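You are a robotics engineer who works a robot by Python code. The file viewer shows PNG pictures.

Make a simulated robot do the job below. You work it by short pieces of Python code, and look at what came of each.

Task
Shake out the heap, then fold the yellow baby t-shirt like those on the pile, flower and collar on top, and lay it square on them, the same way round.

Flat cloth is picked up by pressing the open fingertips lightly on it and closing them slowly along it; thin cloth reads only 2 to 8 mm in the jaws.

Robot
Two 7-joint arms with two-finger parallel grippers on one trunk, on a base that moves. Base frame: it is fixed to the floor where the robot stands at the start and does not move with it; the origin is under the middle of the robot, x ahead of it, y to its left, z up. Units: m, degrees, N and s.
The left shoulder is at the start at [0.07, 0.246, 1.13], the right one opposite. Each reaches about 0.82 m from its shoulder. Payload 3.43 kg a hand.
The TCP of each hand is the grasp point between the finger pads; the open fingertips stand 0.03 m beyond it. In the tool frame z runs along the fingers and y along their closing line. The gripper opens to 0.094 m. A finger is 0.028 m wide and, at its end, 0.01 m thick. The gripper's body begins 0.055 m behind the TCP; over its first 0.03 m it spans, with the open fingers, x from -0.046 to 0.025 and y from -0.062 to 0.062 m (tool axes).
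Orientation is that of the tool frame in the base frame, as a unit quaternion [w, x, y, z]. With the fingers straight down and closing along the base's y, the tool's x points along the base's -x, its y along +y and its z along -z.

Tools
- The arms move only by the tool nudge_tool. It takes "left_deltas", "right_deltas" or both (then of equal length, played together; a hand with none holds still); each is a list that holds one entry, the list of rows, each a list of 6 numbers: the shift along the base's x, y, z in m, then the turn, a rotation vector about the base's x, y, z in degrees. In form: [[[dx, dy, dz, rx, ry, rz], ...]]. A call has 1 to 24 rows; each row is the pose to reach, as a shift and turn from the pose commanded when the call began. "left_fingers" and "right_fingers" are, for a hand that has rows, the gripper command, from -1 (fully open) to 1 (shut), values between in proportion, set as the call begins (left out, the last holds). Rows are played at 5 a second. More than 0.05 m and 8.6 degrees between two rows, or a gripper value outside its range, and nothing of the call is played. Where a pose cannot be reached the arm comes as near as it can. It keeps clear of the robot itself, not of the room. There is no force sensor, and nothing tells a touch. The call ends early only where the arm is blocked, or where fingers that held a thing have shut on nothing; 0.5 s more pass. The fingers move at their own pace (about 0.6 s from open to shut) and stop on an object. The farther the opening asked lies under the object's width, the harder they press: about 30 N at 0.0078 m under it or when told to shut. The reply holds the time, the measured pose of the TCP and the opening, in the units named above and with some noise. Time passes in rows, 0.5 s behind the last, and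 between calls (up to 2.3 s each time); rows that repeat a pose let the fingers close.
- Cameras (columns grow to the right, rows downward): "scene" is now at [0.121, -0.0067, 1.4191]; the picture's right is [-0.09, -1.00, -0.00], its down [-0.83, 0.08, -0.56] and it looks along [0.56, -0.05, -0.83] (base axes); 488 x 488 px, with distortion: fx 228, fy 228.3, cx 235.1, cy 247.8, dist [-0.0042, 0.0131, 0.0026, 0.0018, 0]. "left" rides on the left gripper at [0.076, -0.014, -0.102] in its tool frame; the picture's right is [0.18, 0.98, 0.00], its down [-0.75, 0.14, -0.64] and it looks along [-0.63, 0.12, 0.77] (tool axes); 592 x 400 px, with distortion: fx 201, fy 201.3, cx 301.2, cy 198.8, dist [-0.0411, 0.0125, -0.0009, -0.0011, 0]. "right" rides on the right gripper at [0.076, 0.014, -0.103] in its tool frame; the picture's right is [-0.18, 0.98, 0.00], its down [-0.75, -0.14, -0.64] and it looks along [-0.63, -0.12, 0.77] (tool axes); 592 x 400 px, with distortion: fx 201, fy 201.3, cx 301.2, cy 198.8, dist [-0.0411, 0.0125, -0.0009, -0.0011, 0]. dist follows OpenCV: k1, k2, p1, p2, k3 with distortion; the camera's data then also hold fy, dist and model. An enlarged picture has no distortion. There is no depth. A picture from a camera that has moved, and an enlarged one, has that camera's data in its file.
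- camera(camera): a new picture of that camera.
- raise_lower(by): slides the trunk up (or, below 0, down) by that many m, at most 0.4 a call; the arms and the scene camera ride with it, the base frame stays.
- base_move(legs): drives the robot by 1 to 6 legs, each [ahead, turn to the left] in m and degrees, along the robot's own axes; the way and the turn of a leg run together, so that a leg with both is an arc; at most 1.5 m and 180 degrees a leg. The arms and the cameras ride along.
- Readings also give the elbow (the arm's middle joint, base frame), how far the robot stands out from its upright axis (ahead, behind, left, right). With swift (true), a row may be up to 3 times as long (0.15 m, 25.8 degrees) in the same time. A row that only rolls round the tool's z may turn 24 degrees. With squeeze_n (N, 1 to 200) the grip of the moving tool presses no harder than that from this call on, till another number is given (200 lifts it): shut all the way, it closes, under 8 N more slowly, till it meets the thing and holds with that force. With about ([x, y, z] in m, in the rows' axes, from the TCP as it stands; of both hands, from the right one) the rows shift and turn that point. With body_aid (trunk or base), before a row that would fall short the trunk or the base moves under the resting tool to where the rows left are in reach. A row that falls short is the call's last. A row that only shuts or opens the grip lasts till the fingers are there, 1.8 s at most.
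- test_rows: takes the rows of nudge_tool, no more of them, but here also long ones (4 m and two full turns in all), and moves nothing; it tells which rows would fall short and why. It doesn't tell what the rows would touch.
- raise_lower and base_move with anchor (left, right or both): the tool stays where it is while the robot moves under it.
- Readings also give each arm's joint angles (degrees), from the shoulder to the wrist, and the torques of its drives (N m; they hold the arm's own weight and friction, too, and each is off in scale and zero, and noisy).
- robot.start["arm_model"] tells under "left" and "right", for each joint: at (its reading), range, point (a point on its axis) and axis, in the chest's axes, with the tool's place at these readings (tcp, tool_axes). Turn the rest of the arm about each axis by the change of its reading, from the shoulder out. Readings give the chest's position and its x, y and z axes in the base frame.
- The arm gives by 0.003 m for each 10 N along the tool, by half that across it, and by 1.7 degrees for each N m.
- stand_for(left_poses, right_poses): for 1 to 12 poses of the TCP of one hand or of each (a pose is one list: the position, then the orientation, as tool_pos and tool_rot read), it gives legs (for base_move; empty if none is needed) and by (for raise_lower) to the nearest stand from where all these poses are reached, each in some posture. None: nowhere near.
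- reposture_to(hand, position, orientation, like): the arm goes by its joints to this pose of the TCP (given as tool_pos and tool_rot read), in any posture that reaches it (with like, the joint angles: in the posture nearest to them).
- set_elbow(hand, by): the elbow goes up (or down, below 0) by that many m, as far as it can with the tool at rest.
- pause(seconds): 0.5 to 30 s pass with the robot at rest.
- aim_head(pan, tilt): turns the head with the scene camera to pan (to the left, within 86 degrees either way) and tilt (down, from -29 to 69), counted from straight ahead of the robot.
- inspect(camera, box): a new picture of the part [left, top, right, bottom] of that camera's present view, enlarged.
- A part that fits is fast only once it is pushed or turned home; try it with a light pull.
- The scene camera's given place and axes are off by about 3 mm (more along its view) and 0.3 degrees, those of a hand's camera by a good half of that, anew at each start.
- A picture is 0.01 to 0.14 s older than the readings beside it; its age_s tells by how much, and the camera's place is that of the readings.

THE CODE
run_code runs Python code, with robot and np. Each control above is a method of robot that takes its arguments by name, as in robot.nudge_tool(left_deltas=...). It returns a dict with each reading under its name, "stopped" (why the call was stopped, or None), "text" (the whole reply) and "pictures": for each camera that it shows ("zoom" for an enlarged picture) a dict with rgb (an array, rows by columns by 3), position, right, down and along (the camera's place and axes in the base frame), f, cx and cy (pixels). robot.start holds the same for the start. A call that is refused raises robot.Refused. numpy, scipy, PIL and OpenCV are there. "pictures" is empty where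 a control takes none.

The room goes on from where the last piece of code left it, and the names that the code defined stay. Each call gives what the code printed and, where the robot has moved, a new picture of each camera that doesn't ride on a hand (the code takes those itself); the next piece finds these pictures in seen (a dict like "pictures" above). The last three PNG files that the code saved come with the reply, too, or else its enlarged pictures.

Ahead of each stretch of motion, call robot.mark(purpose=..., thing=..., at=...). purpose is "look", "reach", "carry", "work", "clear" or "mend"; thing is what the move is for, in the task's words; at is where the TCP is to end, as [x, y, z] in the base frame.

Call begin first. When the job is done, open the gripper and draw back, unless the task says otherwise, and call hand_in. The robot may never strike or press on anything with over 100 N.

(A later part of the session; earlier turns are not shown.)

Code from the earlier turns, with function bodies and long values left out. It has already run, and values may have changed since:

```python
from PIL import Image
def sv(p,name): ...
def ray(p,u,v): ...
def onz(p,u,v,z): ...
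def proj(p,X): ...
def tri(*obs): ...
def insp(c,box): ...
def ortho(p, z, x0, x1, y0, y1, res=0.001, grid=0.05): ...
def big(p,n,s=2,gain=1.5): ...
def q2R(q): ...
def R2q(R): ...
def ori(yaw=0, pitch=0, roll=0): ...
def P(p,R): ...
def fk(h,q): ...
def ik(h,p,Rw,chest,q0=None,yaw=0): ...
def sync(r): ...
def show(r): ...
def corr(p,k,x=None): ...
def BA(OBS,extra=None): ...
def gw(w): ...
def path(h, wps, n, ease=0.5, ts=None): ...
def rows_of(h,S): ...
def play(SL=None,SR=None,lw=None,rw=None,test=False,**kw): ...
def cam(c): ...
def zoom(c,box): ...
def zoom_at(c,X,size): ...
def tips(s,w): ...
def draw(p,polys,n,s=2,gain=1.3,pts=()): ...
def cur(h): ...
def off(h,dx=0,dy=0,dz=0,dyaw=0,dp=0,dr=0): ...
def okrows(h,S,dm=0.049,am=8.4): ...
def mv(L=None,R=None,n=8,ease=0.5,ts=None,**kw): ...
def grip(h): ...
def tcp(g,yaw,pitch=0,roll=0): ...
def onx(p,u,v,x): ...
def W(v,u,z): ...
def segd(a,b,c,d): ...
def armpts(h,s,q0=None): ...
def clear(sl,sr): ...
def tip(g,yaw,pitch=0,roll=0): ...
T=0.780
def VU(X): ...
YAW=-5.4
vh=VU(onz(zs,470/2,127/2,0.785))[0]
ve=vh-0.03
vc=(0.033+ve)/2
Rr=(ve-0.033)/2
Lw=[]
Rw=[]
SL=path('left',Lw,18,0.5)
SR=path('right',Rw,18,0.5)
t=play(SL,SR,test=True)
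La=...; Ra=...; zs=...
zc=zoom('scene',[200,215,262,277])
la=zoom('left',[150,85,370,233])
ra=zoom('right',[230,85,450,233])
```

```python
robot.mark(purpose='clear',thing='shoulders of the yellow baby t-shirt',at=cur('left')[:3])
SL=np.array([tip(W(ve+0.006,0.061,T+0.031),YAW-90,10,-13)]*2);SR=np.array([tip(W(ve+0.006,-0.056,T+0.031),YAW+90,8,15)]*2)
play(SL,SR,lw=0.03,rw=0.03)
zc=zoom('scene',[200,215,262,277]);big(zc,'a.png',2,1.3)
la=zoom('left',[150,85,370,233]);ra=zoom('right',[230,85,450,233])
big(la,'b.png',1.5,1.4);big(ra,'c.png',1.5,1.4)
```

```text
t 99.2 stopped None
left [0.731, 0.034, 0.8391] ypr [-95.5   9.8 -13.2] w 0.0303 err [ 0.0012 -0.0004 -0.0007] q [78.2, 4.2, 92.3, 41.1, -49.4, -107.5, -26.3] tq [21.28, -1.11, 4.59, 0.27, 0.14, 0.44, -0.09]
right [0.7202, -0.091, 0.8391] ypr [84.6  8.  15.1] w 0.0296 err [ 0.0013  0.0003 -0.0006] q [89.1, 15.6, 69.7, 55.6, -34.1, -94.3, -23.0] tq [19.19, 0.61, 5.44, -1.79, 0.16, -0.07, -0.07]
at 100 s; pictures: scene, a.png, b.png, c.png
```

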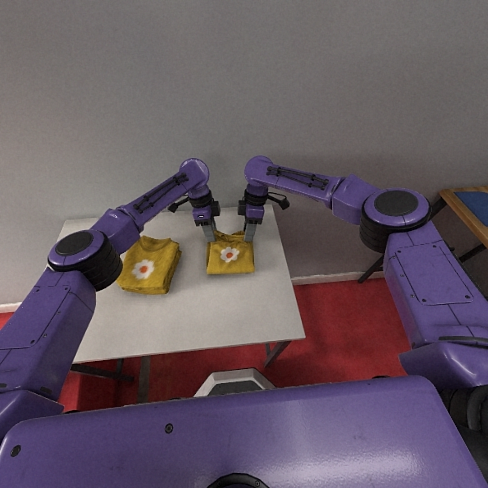

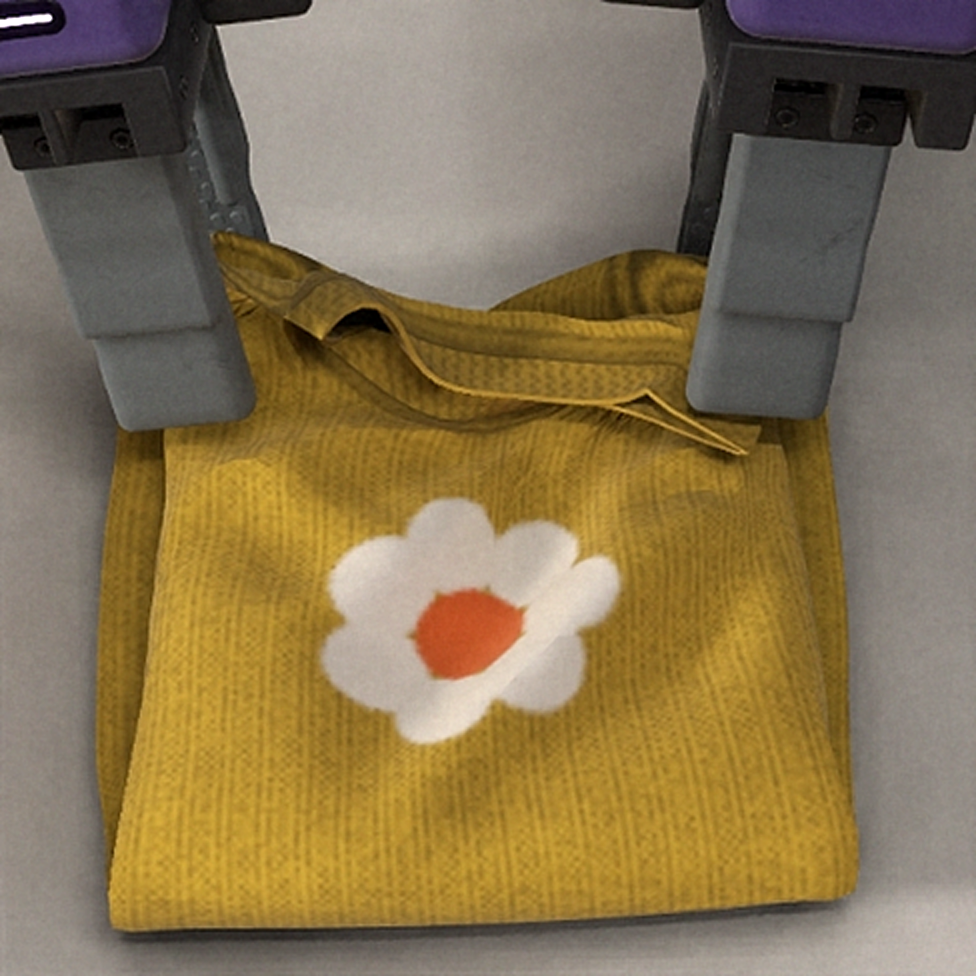

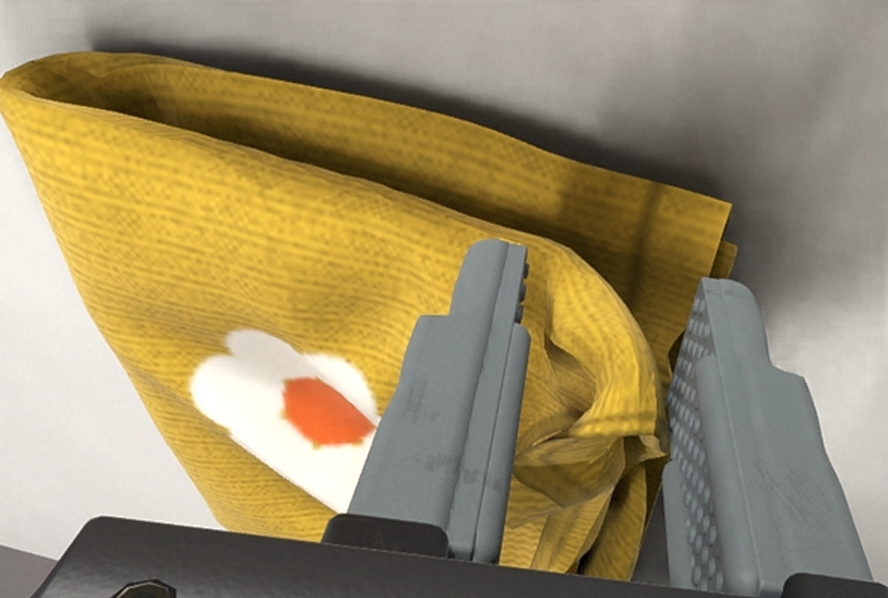

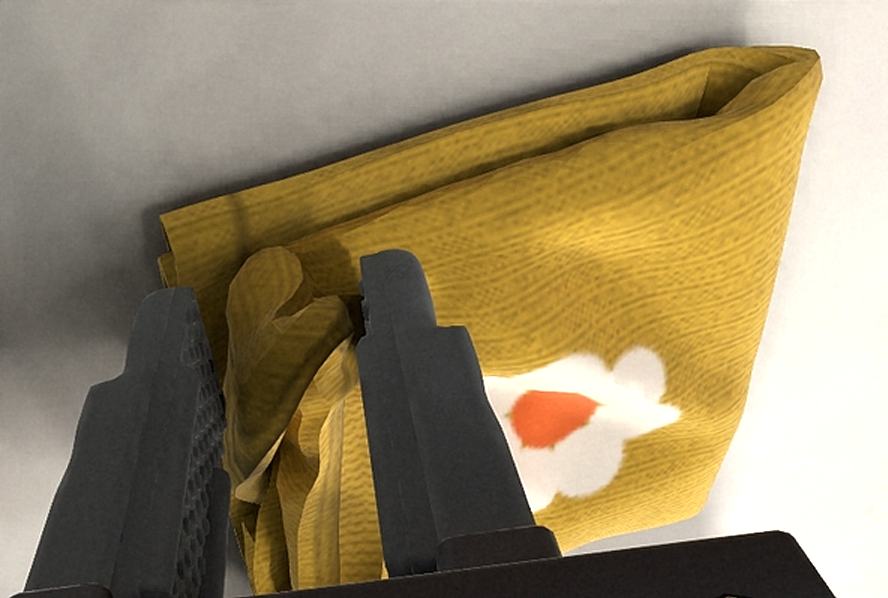

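```python
Lw=[tip(W(0.325,0.058,T+0.027),YAW-90,8,-5),tip(W(0.35,0.058,T+0.025),YAW-90,8,2),tip(W(0.372,0.060,T+0.027),YAW-90,8,6),tip(W(0.378,0.075,T+0.075),YAW-90,8,8)]
Rw=[tip(W(0.325,-0.052,T+0.027),YAW+90,7,5),tip(W(0.35,-0.052,T+0.025),YAW+90,7,-2),tip(W(0.372,-0.054,T+0.027),YAW+90,7,-6),tip(W(0.378,-0.075,T+0.075),YAW+90,7,-8)]
ts=[0.2,0.45,0.68,1]
t=mv(Lw,Rw,n=11,ts=ts,ease=0.3,test=True)
if 'every row' in t['text']:
    robot.mark(purpose='work',thing='smooth the shoulders and collar of the yellow baby t-shirt',at=Lw[-1][:3])
    mv(Lw,Rw,n=11,ts=ts,ease=0.3)
    zc=zoom('scene',[197,212,265,280]);big(zc,'a.png',2,1.3)
    la=zoom_at('left',W(0.28,0.03,0.8),160);ra=zoom_at('right',W(0.28,-0.03,0.8),160)
    big(la,'b.png',1.5,1.4);big(ra,'c.png',1.5,1.4)
```

```text
every row is in reach
t 103.1 stopped None
left [0.7877, 0.042, 0.8838] ypr [-95.4   7.9   8. ] w 0.0303 err [ 0.0011 -0.0001 -0.0006] q [82.8, 11.5, 92.0, 54.0, -68.2, -89.6, -26.0] tq [21.42, -0.82, 5.3, 0.18, 0.05, 0.54, -0.09]
right [0.7728, -0.115, 0.8833] ypr [84.8  7.  -7.9] w 0.0296 err [ 0.001  -0.     -0.0012] q [97.3, 23.0, 67.3, 69.1, -56.5, -75.1, -20.0] tq [18.69, 0.58, 6.89, -2.51, 0.06, -0.11, 0.01]
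at 103 s; pictures: scene, a.png, b.png, c.png
```

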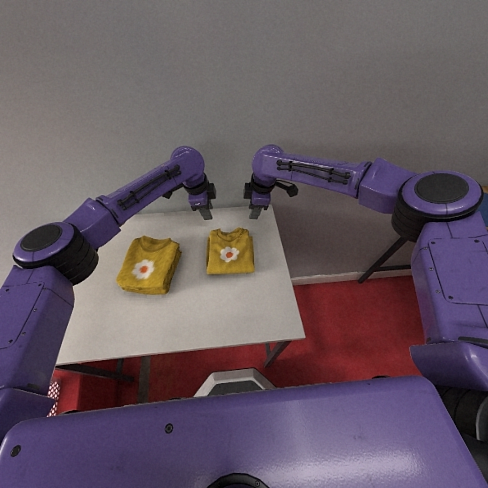

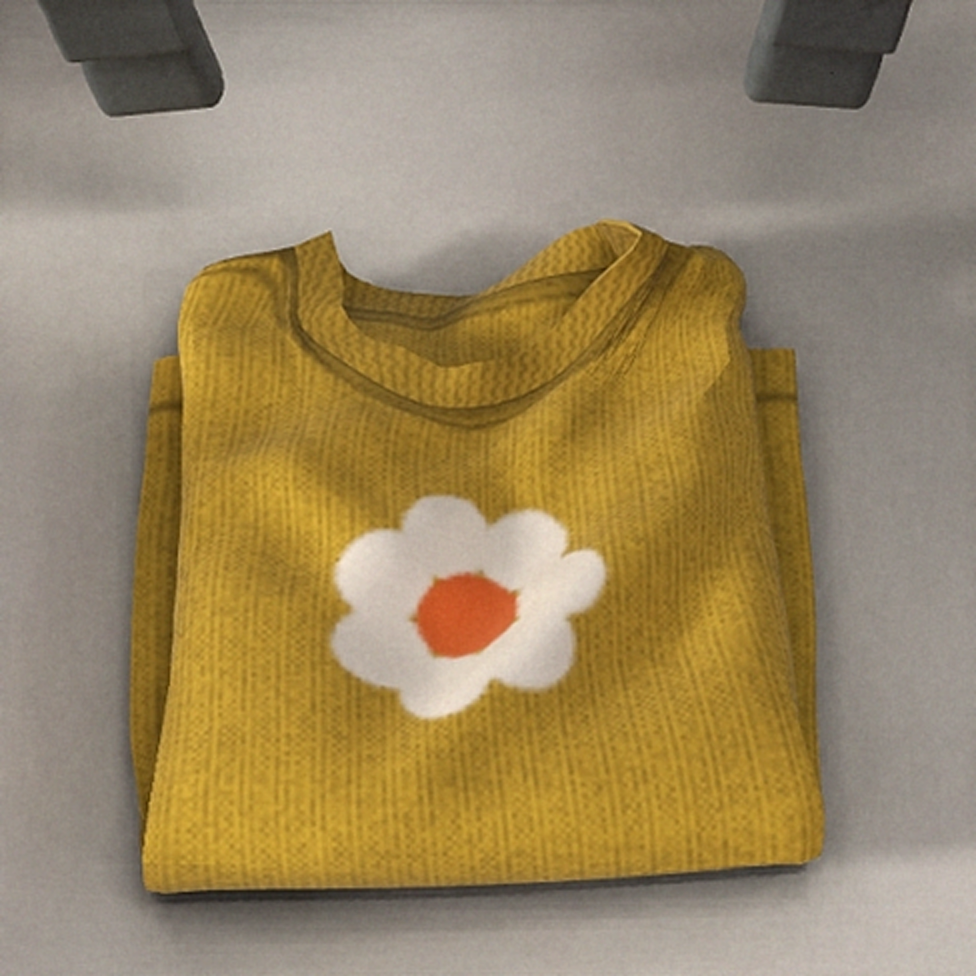

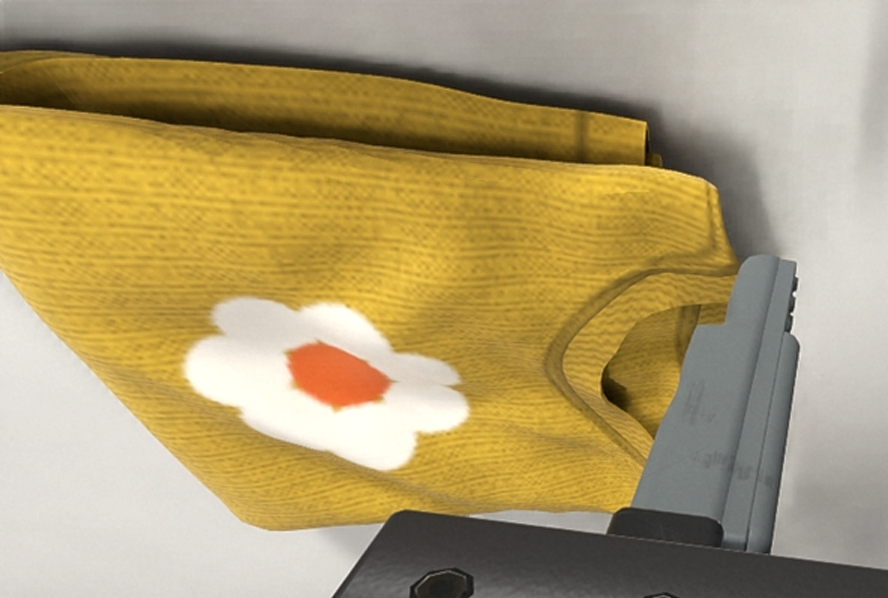

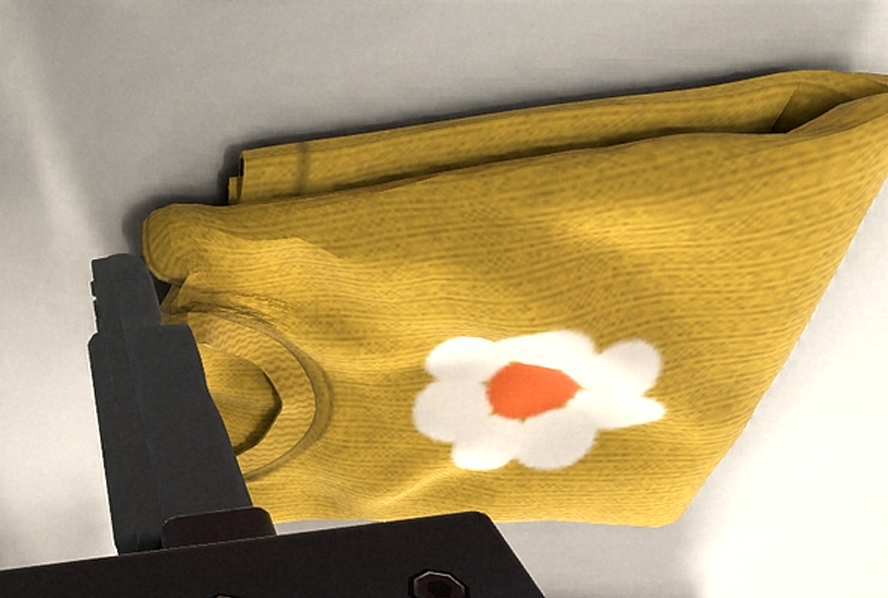

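```python
def T3(*o):
    X,e_=tri(*o);return X.round(4),VU(X),e_
print('flower',T3((zc,467/2,613/2),(la,338/1.5,374/1.5),(ra,531/1.5,390/1.5)))
print('hemL',T3((zc,153/2,360/2),(la,646/1.5,121/1.5)))
print('hemR',T3((zc,796/2,350/2),(ra,243/1.5,150/1.5)))
print('shL',T3((zc,200/2,270/2),(la,716/1.5,187/1.5)))
print('shR',T3((zc,735/2,258/2),(ra,147/1.5,218/1.5)))
print('foldL',T3((zc,146/2,880/2),(ra,675/1.5,523/1.5)))
print('foldR',T3((zc,822/2,850/2),(la,250/1.5,524/1.5)))
for nm,uv,z in(('neckL',(330,232),0.805),('neckR',(630,223),0.81)):print(nm,VU(onz(zc,uv[0]/2,uv[1]/2,z)))
zp=zoom('scene',[105,215,275,305]);
o1=ortho(zp,0.803,0.52,0.80,-0.13,0.11,0.0004);o2=ortho(zp,0.829,0.52,0.80,0.11,0.35,0.0004)
sv({'rgb':np.hstack([o2,o1[:o2.shape[0]]])},'a.png')
```

```text
flower (array([ 0.6538, -0.0215,  0.8034]), array([0.2476, 0.0033]), [0.0007, 0.0016, 0.0012])
hemL (array([0.7431, 0.0475, 0.7876]), array([0.33  , 0.0804]), [0.0007, 0.0007])
hemR (array([ 0.7292, -0.1074,  0.7898]), array([ 0.3308, -0.0751]), [0.0003, 0.0003])
shL (array([0.7602, 0.0354, 0.7978]), array([0.3482, 0.07  ]), [0.002, 0.002])
shR (array([ 0.7556, -0.096 ,  0.7936]), array([ 0.3559, -0.0612]), [0.0004, 0.0004])
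foldL (array([0.5973, 0.0525, 0.8012]), array([0.1844, 0.0716]), [0.002, 0.002])
foldR (array([ 0.5918, -0.0946,  0.798 ]), array([ 0.1928, -0.0753]), [0.0021, 0.0021])
neckL [0.3557 0.037 ]
neckR [ 0.354  -0.0351]
at 103 s; pictures: a.png
```

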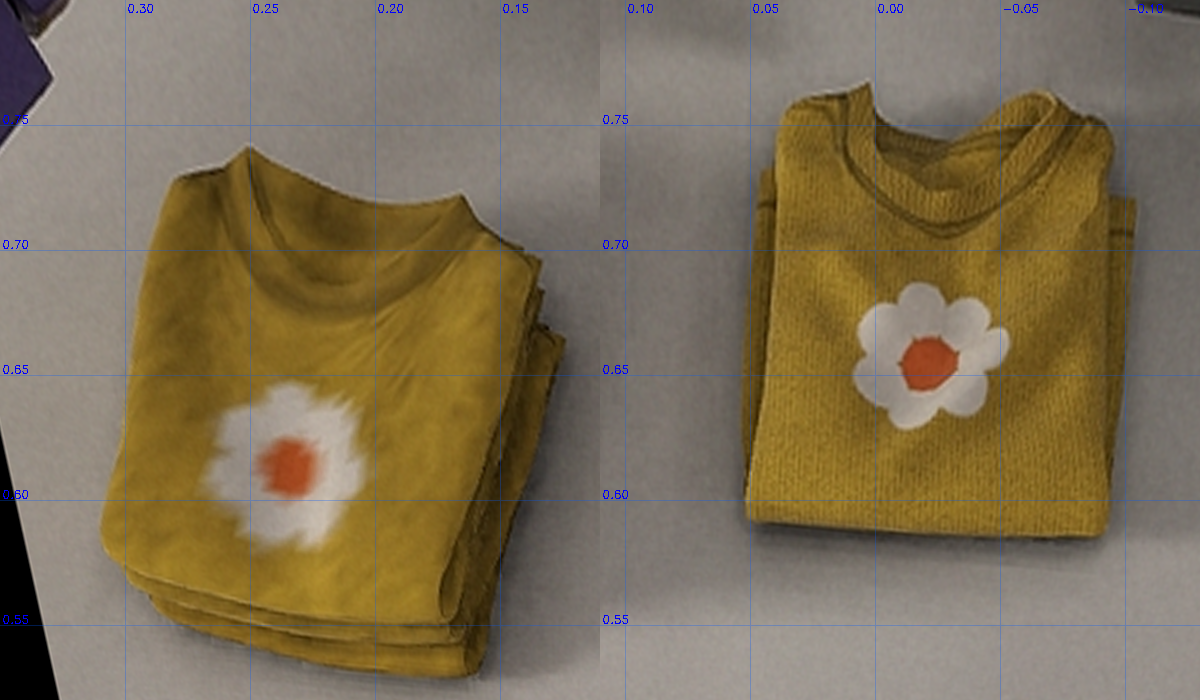

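```python
O=np.array(W(0.272,0.002,0)[:2]);YAW=-4.0   # frame now at the middle of the pack
print(O)
for nm,uv,z in(('botL',(131,640),0.788),('botR',(815,620),0.788),('topL',(175,600),0.802),('topR',(778,560),0.802)):print(nm,VU(onz(zc,uv[0]/2,uv[1]/2,z)))
Lw=[tip(W(0.05,0.088,T+0.075),-50,4,-5),tip(W(-0.002,0.072,T+0.055),YAW,0,-12)]
Rw=[tip(W(0.05,-0.088,T+0.075),40,4,5),tip(W(-0.002,-0.072,T+0.055),YAW,0,12)]
SL=path('left',Lw,14,0.3,[0.5,1]);SR=path('right',Rw,14,0.3,[0.5,1])
print(okrows('left',SL),okrows('right',SR))
t=play(SL,SR,test=True)
if 'every row' in t['text']:
    robot.mark(purpose='reach',thing='side edges of the folded yellow baby t-shirt',at=Lw[-1][:3])
    mv(Lw,Rw,n=14,ease=0.3,ts=[0.5,1],lw=0.046,rw=0.046)
    la=zoom_at('left',W(0,0.06,0.79),220);ra=zoom_at('right',W(0,-0.06,0.79),220)
    draw(la,tips(tip(W(-0.002,0.069,T+0.007),YAW,0,-12),0.046),'a.png',1.5);draw(ra,tips(tip(W(-0.002,-0.069,T+0.007),YAW,0,12),0.046),'b.png',1.5)
```

```text
[ 0.67798107 -0.02510634]
botL [-0.0192  0.078 ]
botR [-0.0184 -0.0776]
topL [-0.0177  0.0667]
topR [-0.011  -0.0689]
True True
every row is in reach
t 106.5 stopped None
left [0.6825, 0.0528, 0.8637] ypr [ -4.2  -0.  -11.7] w 0.0455 err [ 0.0011 -0.0003 -0.0006] q [88.9, 26.6, 78.3, 83.7, -58.9, -81.2, 74.1] tq [18.96, -0.79, 7.51, -0.63, 0.07, 0.44, -0.12]
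right [0.6714, -0.1031, 0.8634] ypr [-4.   0.  11.9] w 0.0455 err [ 0.0009 -0.0001 -0.0009] q [110.4, 27.8, 49.7, 92.4, -46.4, -59.1, 67.9] tq [16.49, 0.28, 6.01, -2.71, 0.04, 0.1, -0.02]
at 107 s; pictures: scene, a.png, b.png
```

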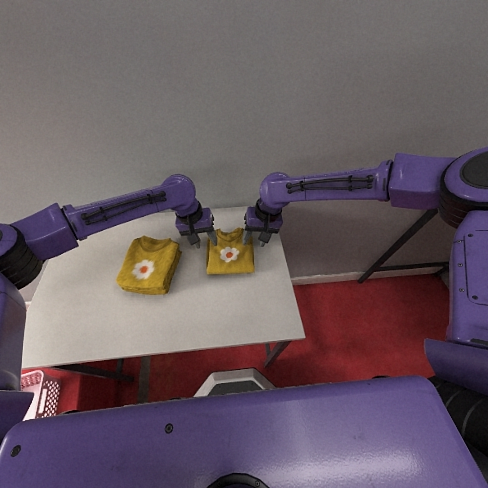

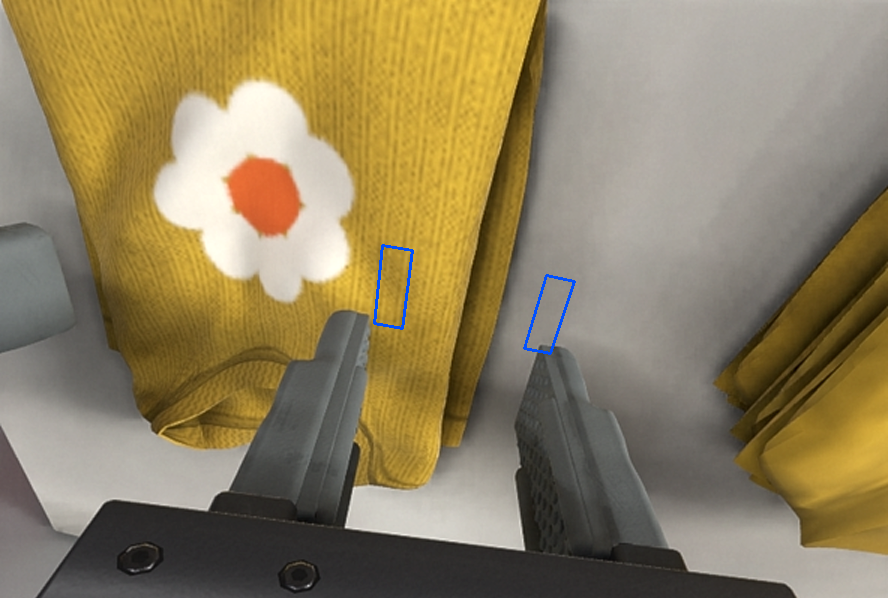

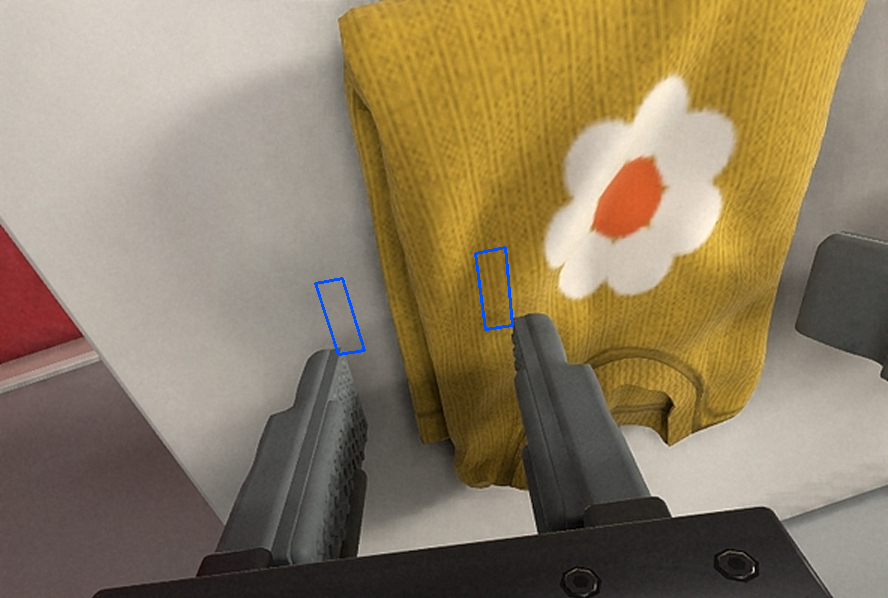

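```python
mv([tip(W(-0.002,0.0695,T+0.006),YAW,0,-12)],[tip(W(-0.002,-0.0695,T+0.006),YAW,0,12)],n=5,ease=0.8)
la=zoom_at('left',W(0,0.06,0.79),220);big(la,'a.png',1.2,1.3)
SL=[];SR=[]
for k in range(1,13):
    w=max(0.008,0.0455-0.0165*(0.2*k+0.22));ph=np.clip(np.degrees(np.arcsin(min(1,0.0085/(w+0.006)))),12,26)
    uc=0.047+0.002*k/12+w/2*np.cos(np.radians(ph));hc=(w/2+0.006)*np.sin(np.radians(ph))+0.0002
    SL.append(tip(W(-0.002,uc,T+hc),YAW,0,-ph));SR.append(tip(W(-0.002,-uc,T+hc),YAW,0,ph))
robot.mark(purpose='work',thing='pinch the side edges of the folded yellow baby t-shirt',at=SL[-1][:3])
play(np.array(SL),np.array(SR),lw=0,rw=0,squeeze_n=7)
la=zoom_at('left',W(0,0.05,0.79),220);ra=zoom_at('right',W(0,-0.05,0.79),220)
Image.fromarray(np.clip(np.vstack([la['rgb'],ra['rgb']])*1.3,0,255).astype(np.uint8)).resize((888,1197)).save('b.png')
zc=zoom('scene',[187,205,277,295]);big(zc,'c.png',2,1.3)
```

```text
t 108.0 stopped None
left [0.6822, 0.05, 0.8165] ypr [ -4.3   0.1 -11.7] w 0.0455 err [ 0.0009 -0.0006  0.0012] q [84.9, 24.5, 76.1, 80.4, -62.9, -75.8, 71.0] tq [17.04, -0.82, 6.12, -0.42, 0.08, 0.45, -0.07]
right [0.6717, -0.1006, 0.8157] ypr [-4.   0.  11.9] w 0.0455 err [ 0.001  -0.0001  0.0004] q [104.7, 25.5, 48.6, 89.1, -50.4, -54.2, 66.5] tq [15.69, 0.13, 5.37, -2.63, -0.04, 0.06, -0.07]
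t 110.9 stopped None
left [0.6801, 0.0412, 0.8144] ypr [ -3.8  -0.1 -26. ] w 0.0115 err [-0.0005  0.0006  0.0029] q [78.3, 29.8, 82.5, 81.2, -60.0, -66.8, 59.4] tq [15.48, -2.17, 4.65, 0.09, -0.31, 0.95, -0.11]
right [0.6712, -0.0897, 0.8138] ypr [-4.   0.1 26.1] w 0.0074 err [-0.0002  0.0009  0.0023] q [98.1, 33.4, 54.8, 89.9, -47.5, -46.1, 53.3] tq [13.94, 0.2, 4.84, -1.42, -0.13, -0.03, -0.04]
at 112 s; pictures: scene, a.png, b.png, c.png
```

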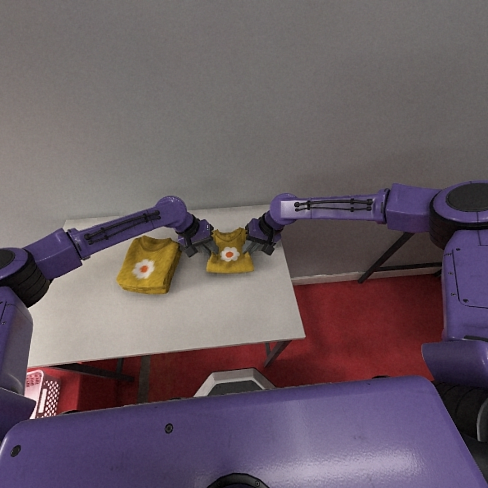

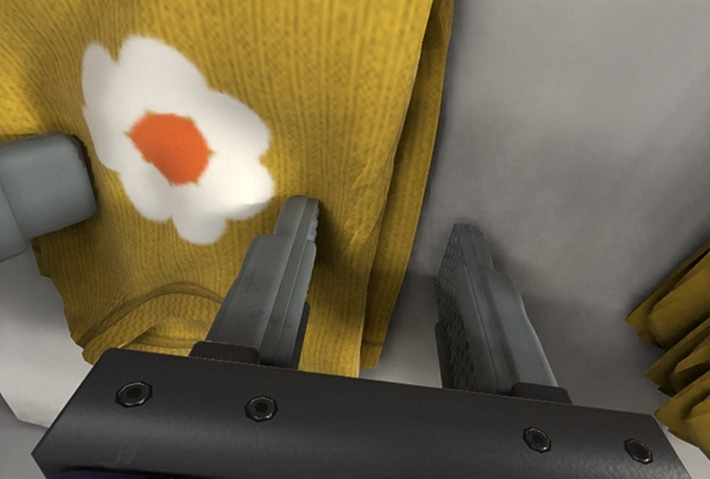

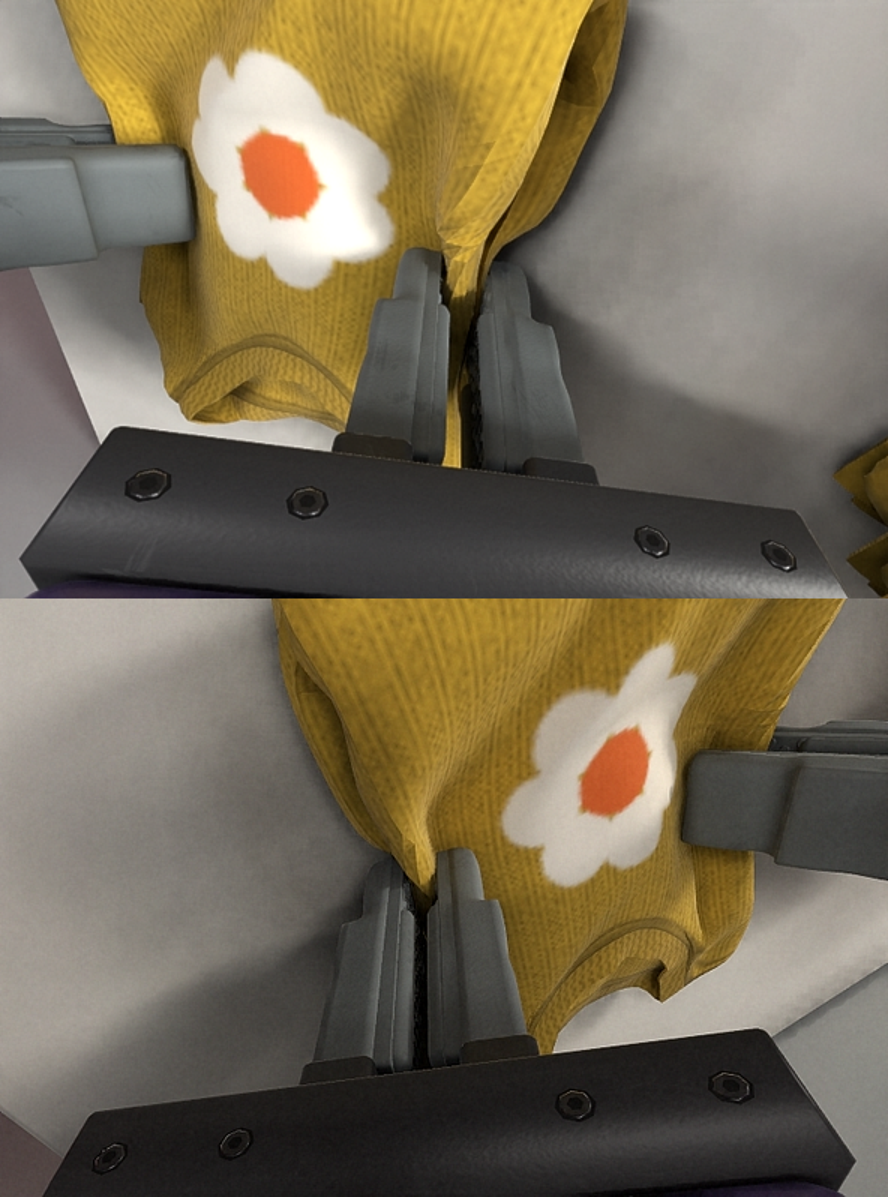

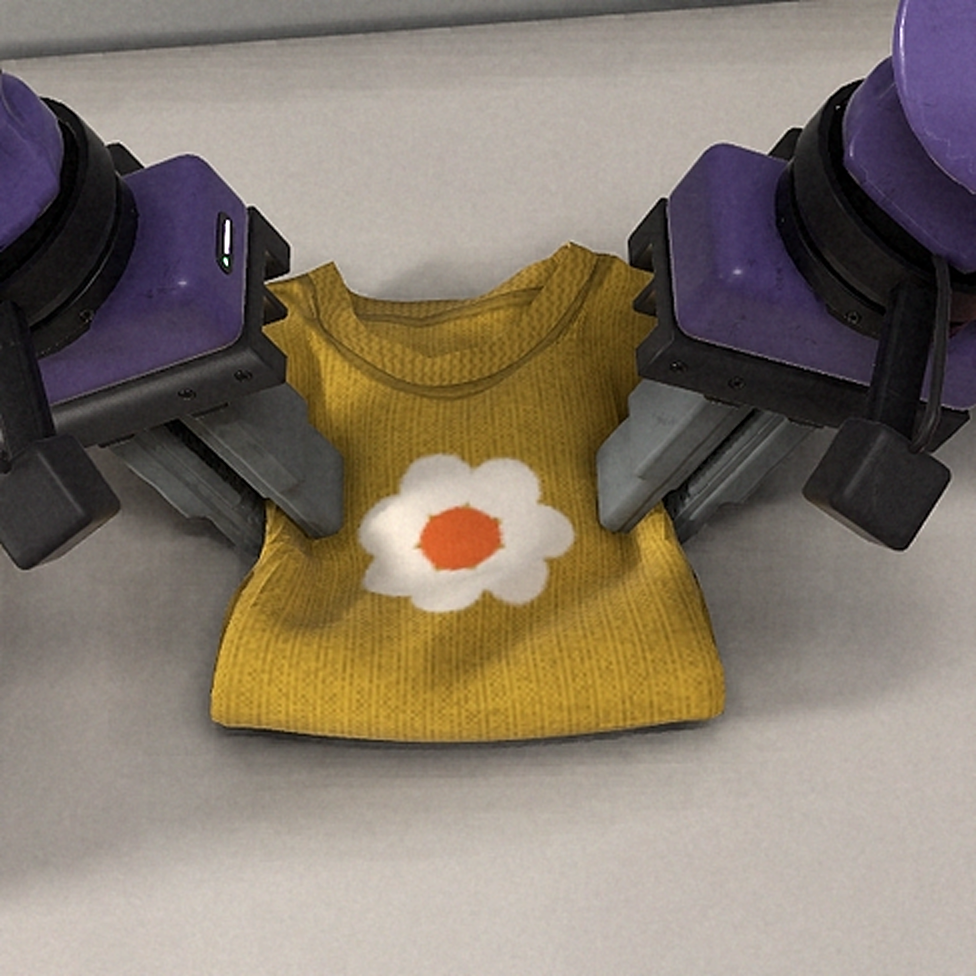

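```python
robot.mark(purpose='carry',thing='folded yellow baby t-shirt',at=[0.646,0.224,0.87])
ug=0.0535
SL=np.vstack([[cur('left')],path('left',[tip(W(-0.002,ug,T+0.05),YAW,0,-32)],5,0.6)]);SR=np.vstack([[cur('right')],path('right',[tip(W(-0.002,-ug,T+0.05),YAW,0,32)],5,0.6)])
play(SL,SR,lw=0,rw=0,squeeze_n=16)
La=cam('left');Ra=cam('right');Image.fromarray(np.vstack([La['rgb'],Ra['rgb']])).resize((888,1200)).save('h.png')
zc=zoom('scene',[187,200,277,290]);big(zc,'c.png',2,1.3)
```

```text
t 113.3 stopped None
left [0.6819, 0.0435, 0.8546] ypr [ -4.3  -0.3 -31.8] w 0.0063 err [ 0.0011 -0.0008 -0.0008] q [79.0, 33.9, 86.6, 84.5, -54.5, -67.8, 56.7] tq [17.96, -0.12, 8.01, 0.43, 0.4, 0.77, -0.1]
right [0.6726, -0.0943, 0.855] ypr [-4.1 -0.3 32. ] w 0.0059 err [ 0.0015 -0.0001 -0.0004] q [98.9, 39.8, 59.9, 93.5, -43.7, -48.8, 50.6] tq [15.25, 0.14, 7.74, -1.63, 0.41, 0.1, -0.12]
at 114 s; pictures: scene, h.png, c.png
```

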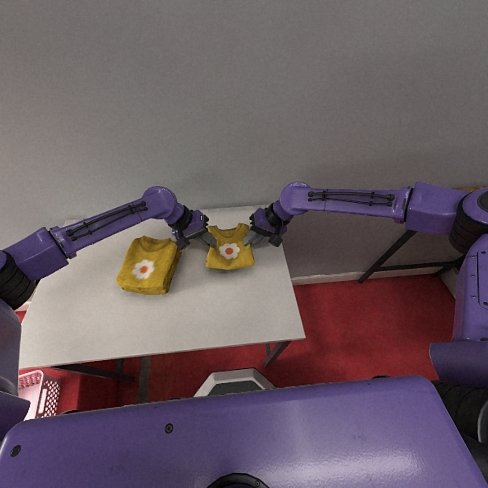

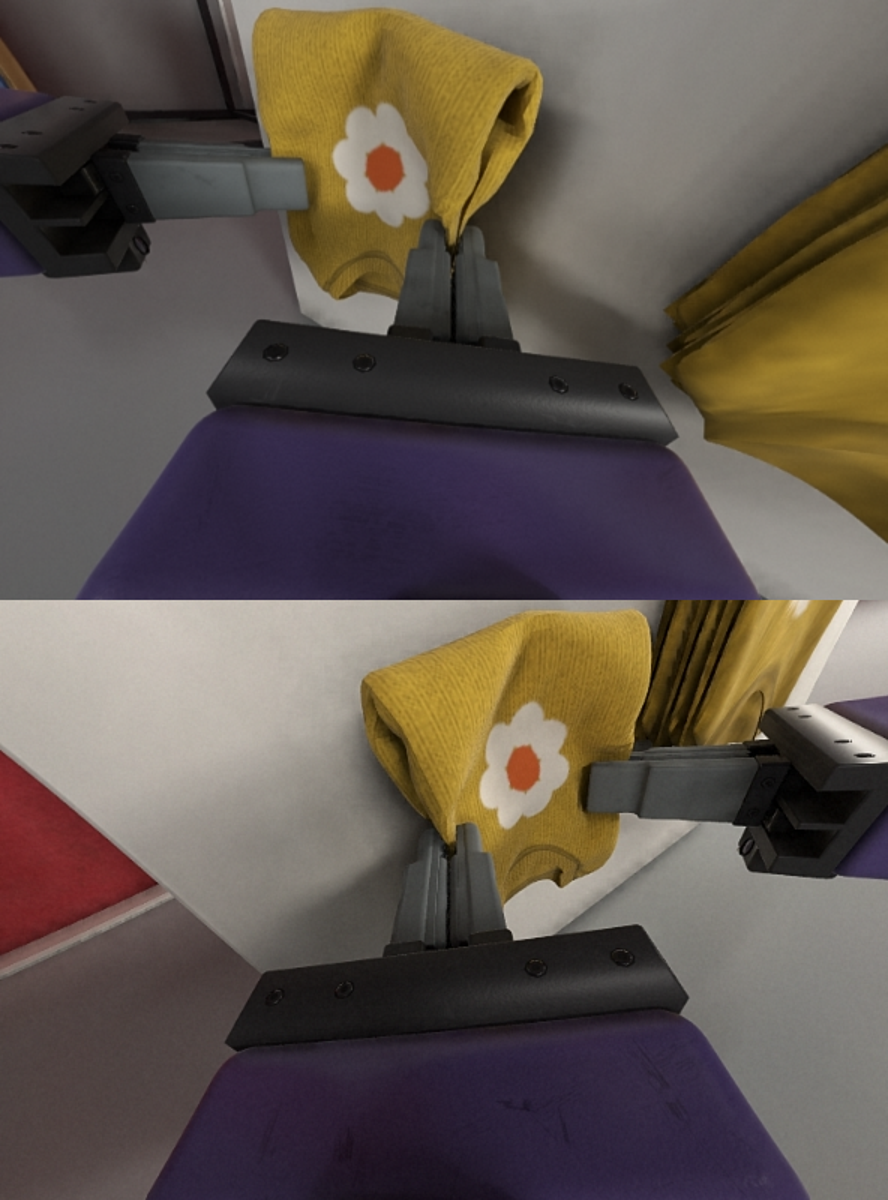

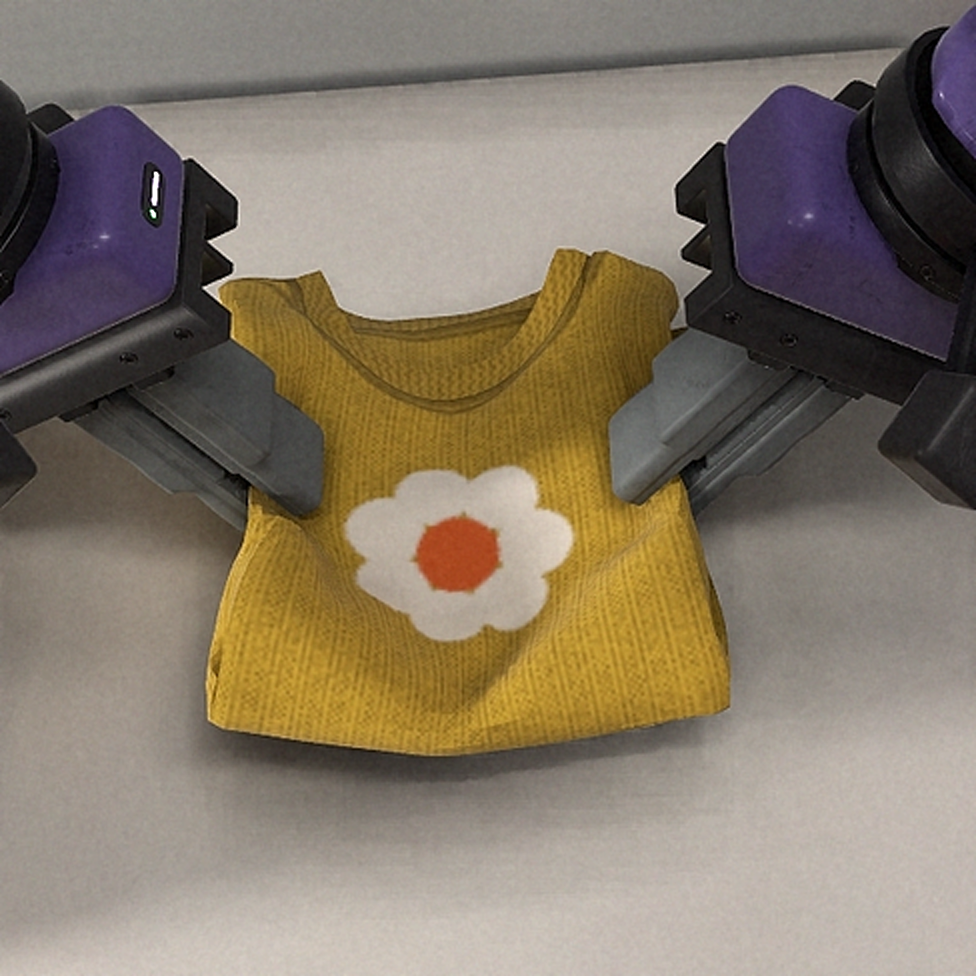

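```python
print('flower',T3((zc,457/2,554/2),(La,384/1.5,167/1.5),(Ra,523/1.5,168/1.5)))
print('foldL',T3((zc,210/2,715/2),(La,541/1.5,72/1.5)))
print('foldR',T3((zc,730/2,705/2),(Ra,362/1.5,83/1.5)))
print('neckL',T3((zc,319/2,270/2),(Ra,566/1.5,287/1.5)))
print('neckR',T3((zc,558/2,250/2),(La,337/1.5,298/1.5)))
O1,Y1=O.copy(),YAW; O2,Y2=np.array([0.646,0.224]),-12.0
def pair(Oc,Yw,z,u,ph,v=-0.002):
    c_,s_=np.cos(np.radians(Yw)),np.sin(np.radians(Yw))
    f_=lambda uu:[Oc[0]+v*c_-uu*s_,Oc[1]+v*s_+uu*c_,z]
    return tip(f_(u),Yw,0,-ph),tip(f_(-u),Yw,0,ph)
wp=[pair(O1+(O2-O1)*s,Y1+(Y2-Y1)*s,z,0.0545,35) for s,z in((0.1,0.885),(0.45,0.905),(0.85,0.903),(1,0.89))]
Lw=[a_ for a_,b_ in wp];Rw=[b_ for a_,b_ in wp];ts=[0.25,0.52,0.82,1]
t=mv(Lw,Rw,n=14,ts=ts,test=True)
```

```text
flower (array([ 0.6562, -0.022 ,  0.8215]), array([-0.0219,  0.0016]), [0.0007, 0.0006, 0.0005])
foldL (array([0.6069, 0.051 , 0.8266]), array([-0.0762,  0.071 ]), [0.0005, 0.0005])
foldR (array([ 0.598 , -0.0923,  0.8238]), array([-0.0751, -0.0726]), [0.0001, 0.0001])
neckL (array([0.7691, 0.0133, 0.8186]), array([0.0882, 0.0446]), [0.0003, 0.0003])
neckR (array([ 0.7584, -0.0614,  0.8316]), array([ 0.0828, -0.0306]), [0.0006, 0.0006])
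every row is in reach
at 116 s; pictures: scene
```

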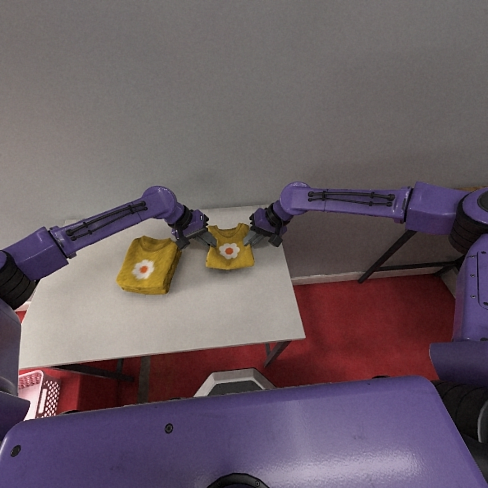

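```python
mv(Lw,Rw,n=14,ts=ts)
La=cam('left');Ra=cam('right');Image.fromarray(np.vstack([La['rgb'],Ra['rgb']])).resize((888,1200)).save('h.png')
zc=zoom('scene',[95,205,195,305]);big(zc,'c.png',2,1.3)
```

```text
t 122.0 stopped None
left [0.6598, 0.2947, 0.9139] ypr [-11.8  -0.3 -35.1] w 0.0063 err [ 0.0008  0.0001 -0.0007] q [80.7, 64.2, 92.7, 85.4, -29.5, -95.7, 33.3] tq [14.87, 1.11, 7.35, -0.87, 0.56, 0.48, -0.13]
right [0.6305, 0.154, 0.9139] ypr [-11.8   0.2  35.3] w 0.0059 err [ 0.0014 -0.0003 -0.0007] q [110.3, 2.1, 57.6, 86.4, -49.4, -31.3, 86.2] tq [15.04, 2.46, 6.41, -4.13, 0.03, 0.37, -0.07]
at 123 s; pictures: scene, h.png, c.png
```

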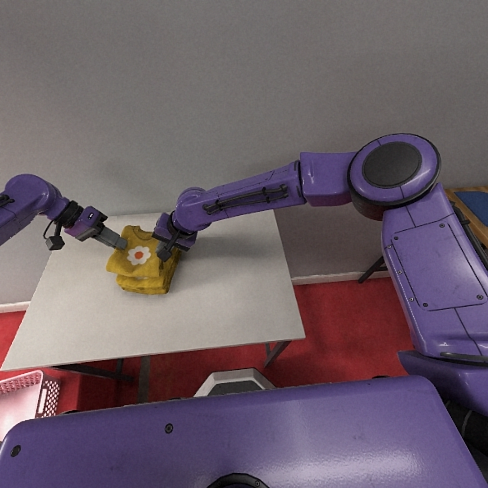

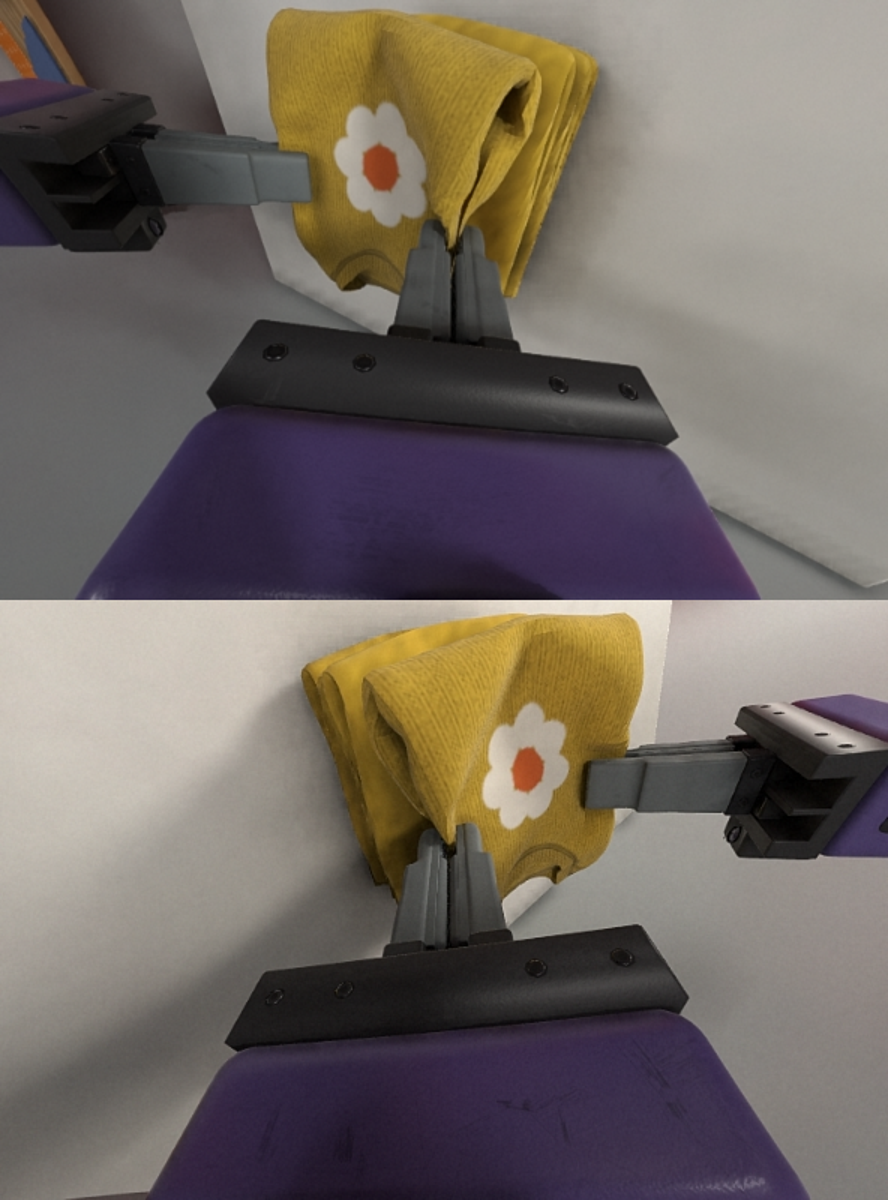

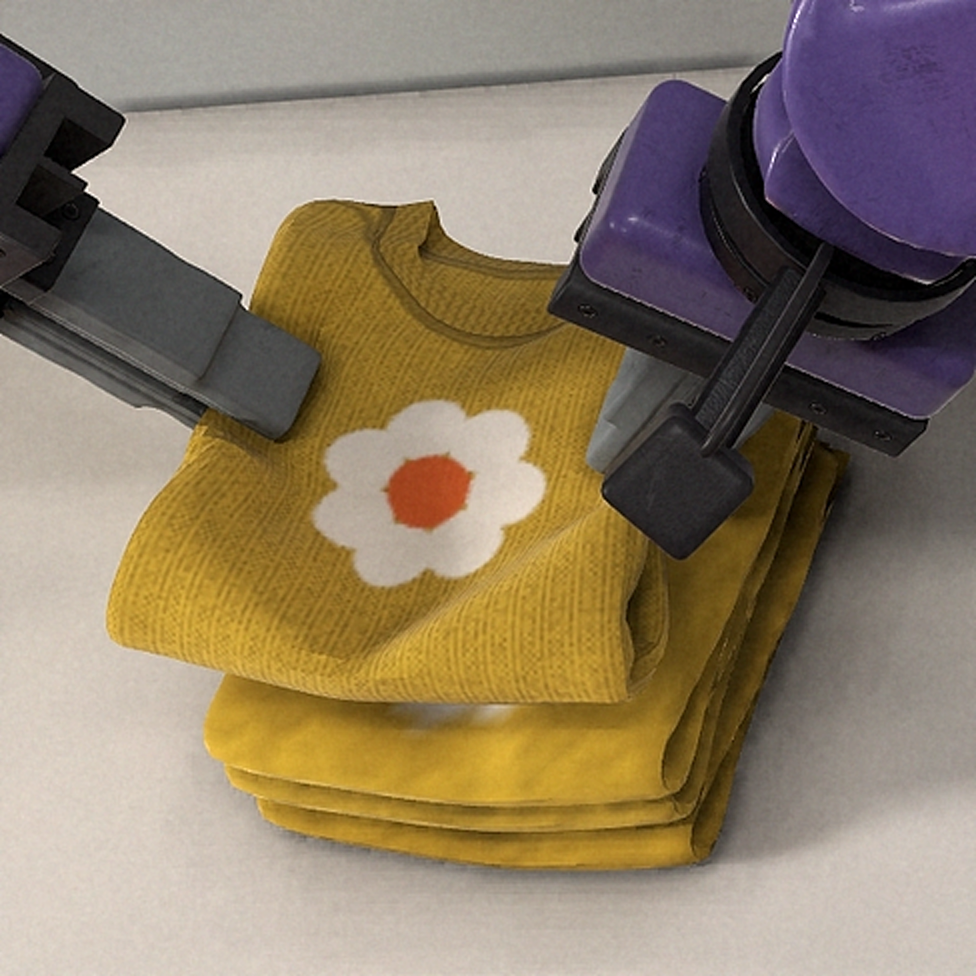

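```python
O,YAW=O2.copy(),Y2
print('pack foldL',T3((zc,108/2,625/2),(La,539/1.5,72/1.5)))
print('pack foldR',T3((zc,628/2,690/2),(Ra,363/1.5,85/1.5)))
print('pack neckL',T3((zc,433/2,200/2),(Ra,558/1.5,285/1.5)))
print('pile nearL',T3((zc,206/2,735/2),(La,574/1.5,55/1.5)))
print('pile nearR',T3((zc,668/2,788/2),(Ra,320/1.5,85/1.5)))
for p_ in([0.7219,0.165],[0.7393,0.25],[0.695,0.137],[0.73,0.282],[0.552,0.171],[0.582,0.309]):print(VU(p_))
a_,b_=pair(O2,Y2,0.846,0.0545,35,v=-0.004)
mv([a_],[b_],n=6,ease=0.8)
La=cam('left');Ra=cam('right');Image.fromarray(np.vstack([La['rgb'],Ra['rgb']])).resize((888,1200)).save('h.png')
zc=zoom('scene',[95,205,195,305]);big(zc,'c.png',2,1.3)
```

```text
pack foldL (array([0.587 , 0.3108, 0.888 ]), array([-0.0758,  0.0727]), [0.001, 0.001])
pack foldR (array([0.5583, 0.1693, 0.8798]), array([-0.0744, -0.0718]), [0.0006, 0.0006])
pack neckL (array([0.7407, 0.2477, 0.8779]), array([0.0877, 0.0429]), [0.0, 0.0])
pile nearL (array([0.5776, 0.3056, 0.8368]), array([-0.0839,  0.0656]), [0.002, 0.002])
pile nearR (array([0.5557, 0.1715, 0.8236]), array([-0.0774, -0.0701]), [0.0021, 0.0021])
[ 0.0865 -0.0419]
[0.0859 0.0448]
[ 0.066  -0.0749]
[0.0701 0.0742]
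[-0.0809 -0.0714]
[-0.0803  0.0698]
t 126.8 stopped None
left [0.6577, 0.2952, 0.8744] ypr [-11.6   0.1 -35.4] w 0.0067 err [0.0007 0.0002 0.0038] q [77.3, 63.3, 90.7, 83.5, -31.6, -90.2, 27.4] tq [10.61, 1.07, 3.6, -0.12, -0.47, -0.04, -0.15]
right [0.6274, 0.1546, 0.8731] ypr [-11.8   0.1  35.5] w 0.0059 err [ 0.0002 -0.0001  0.0025] q [106.6, -0.3, 54.1, 84.6, -51.6, -26.2, 84.4] tq [12.47, 2.46, 4.11, -3.01, -0.01, -0.4, -0.08]
at 127 s; pictures: scene, h.png, c.png
```

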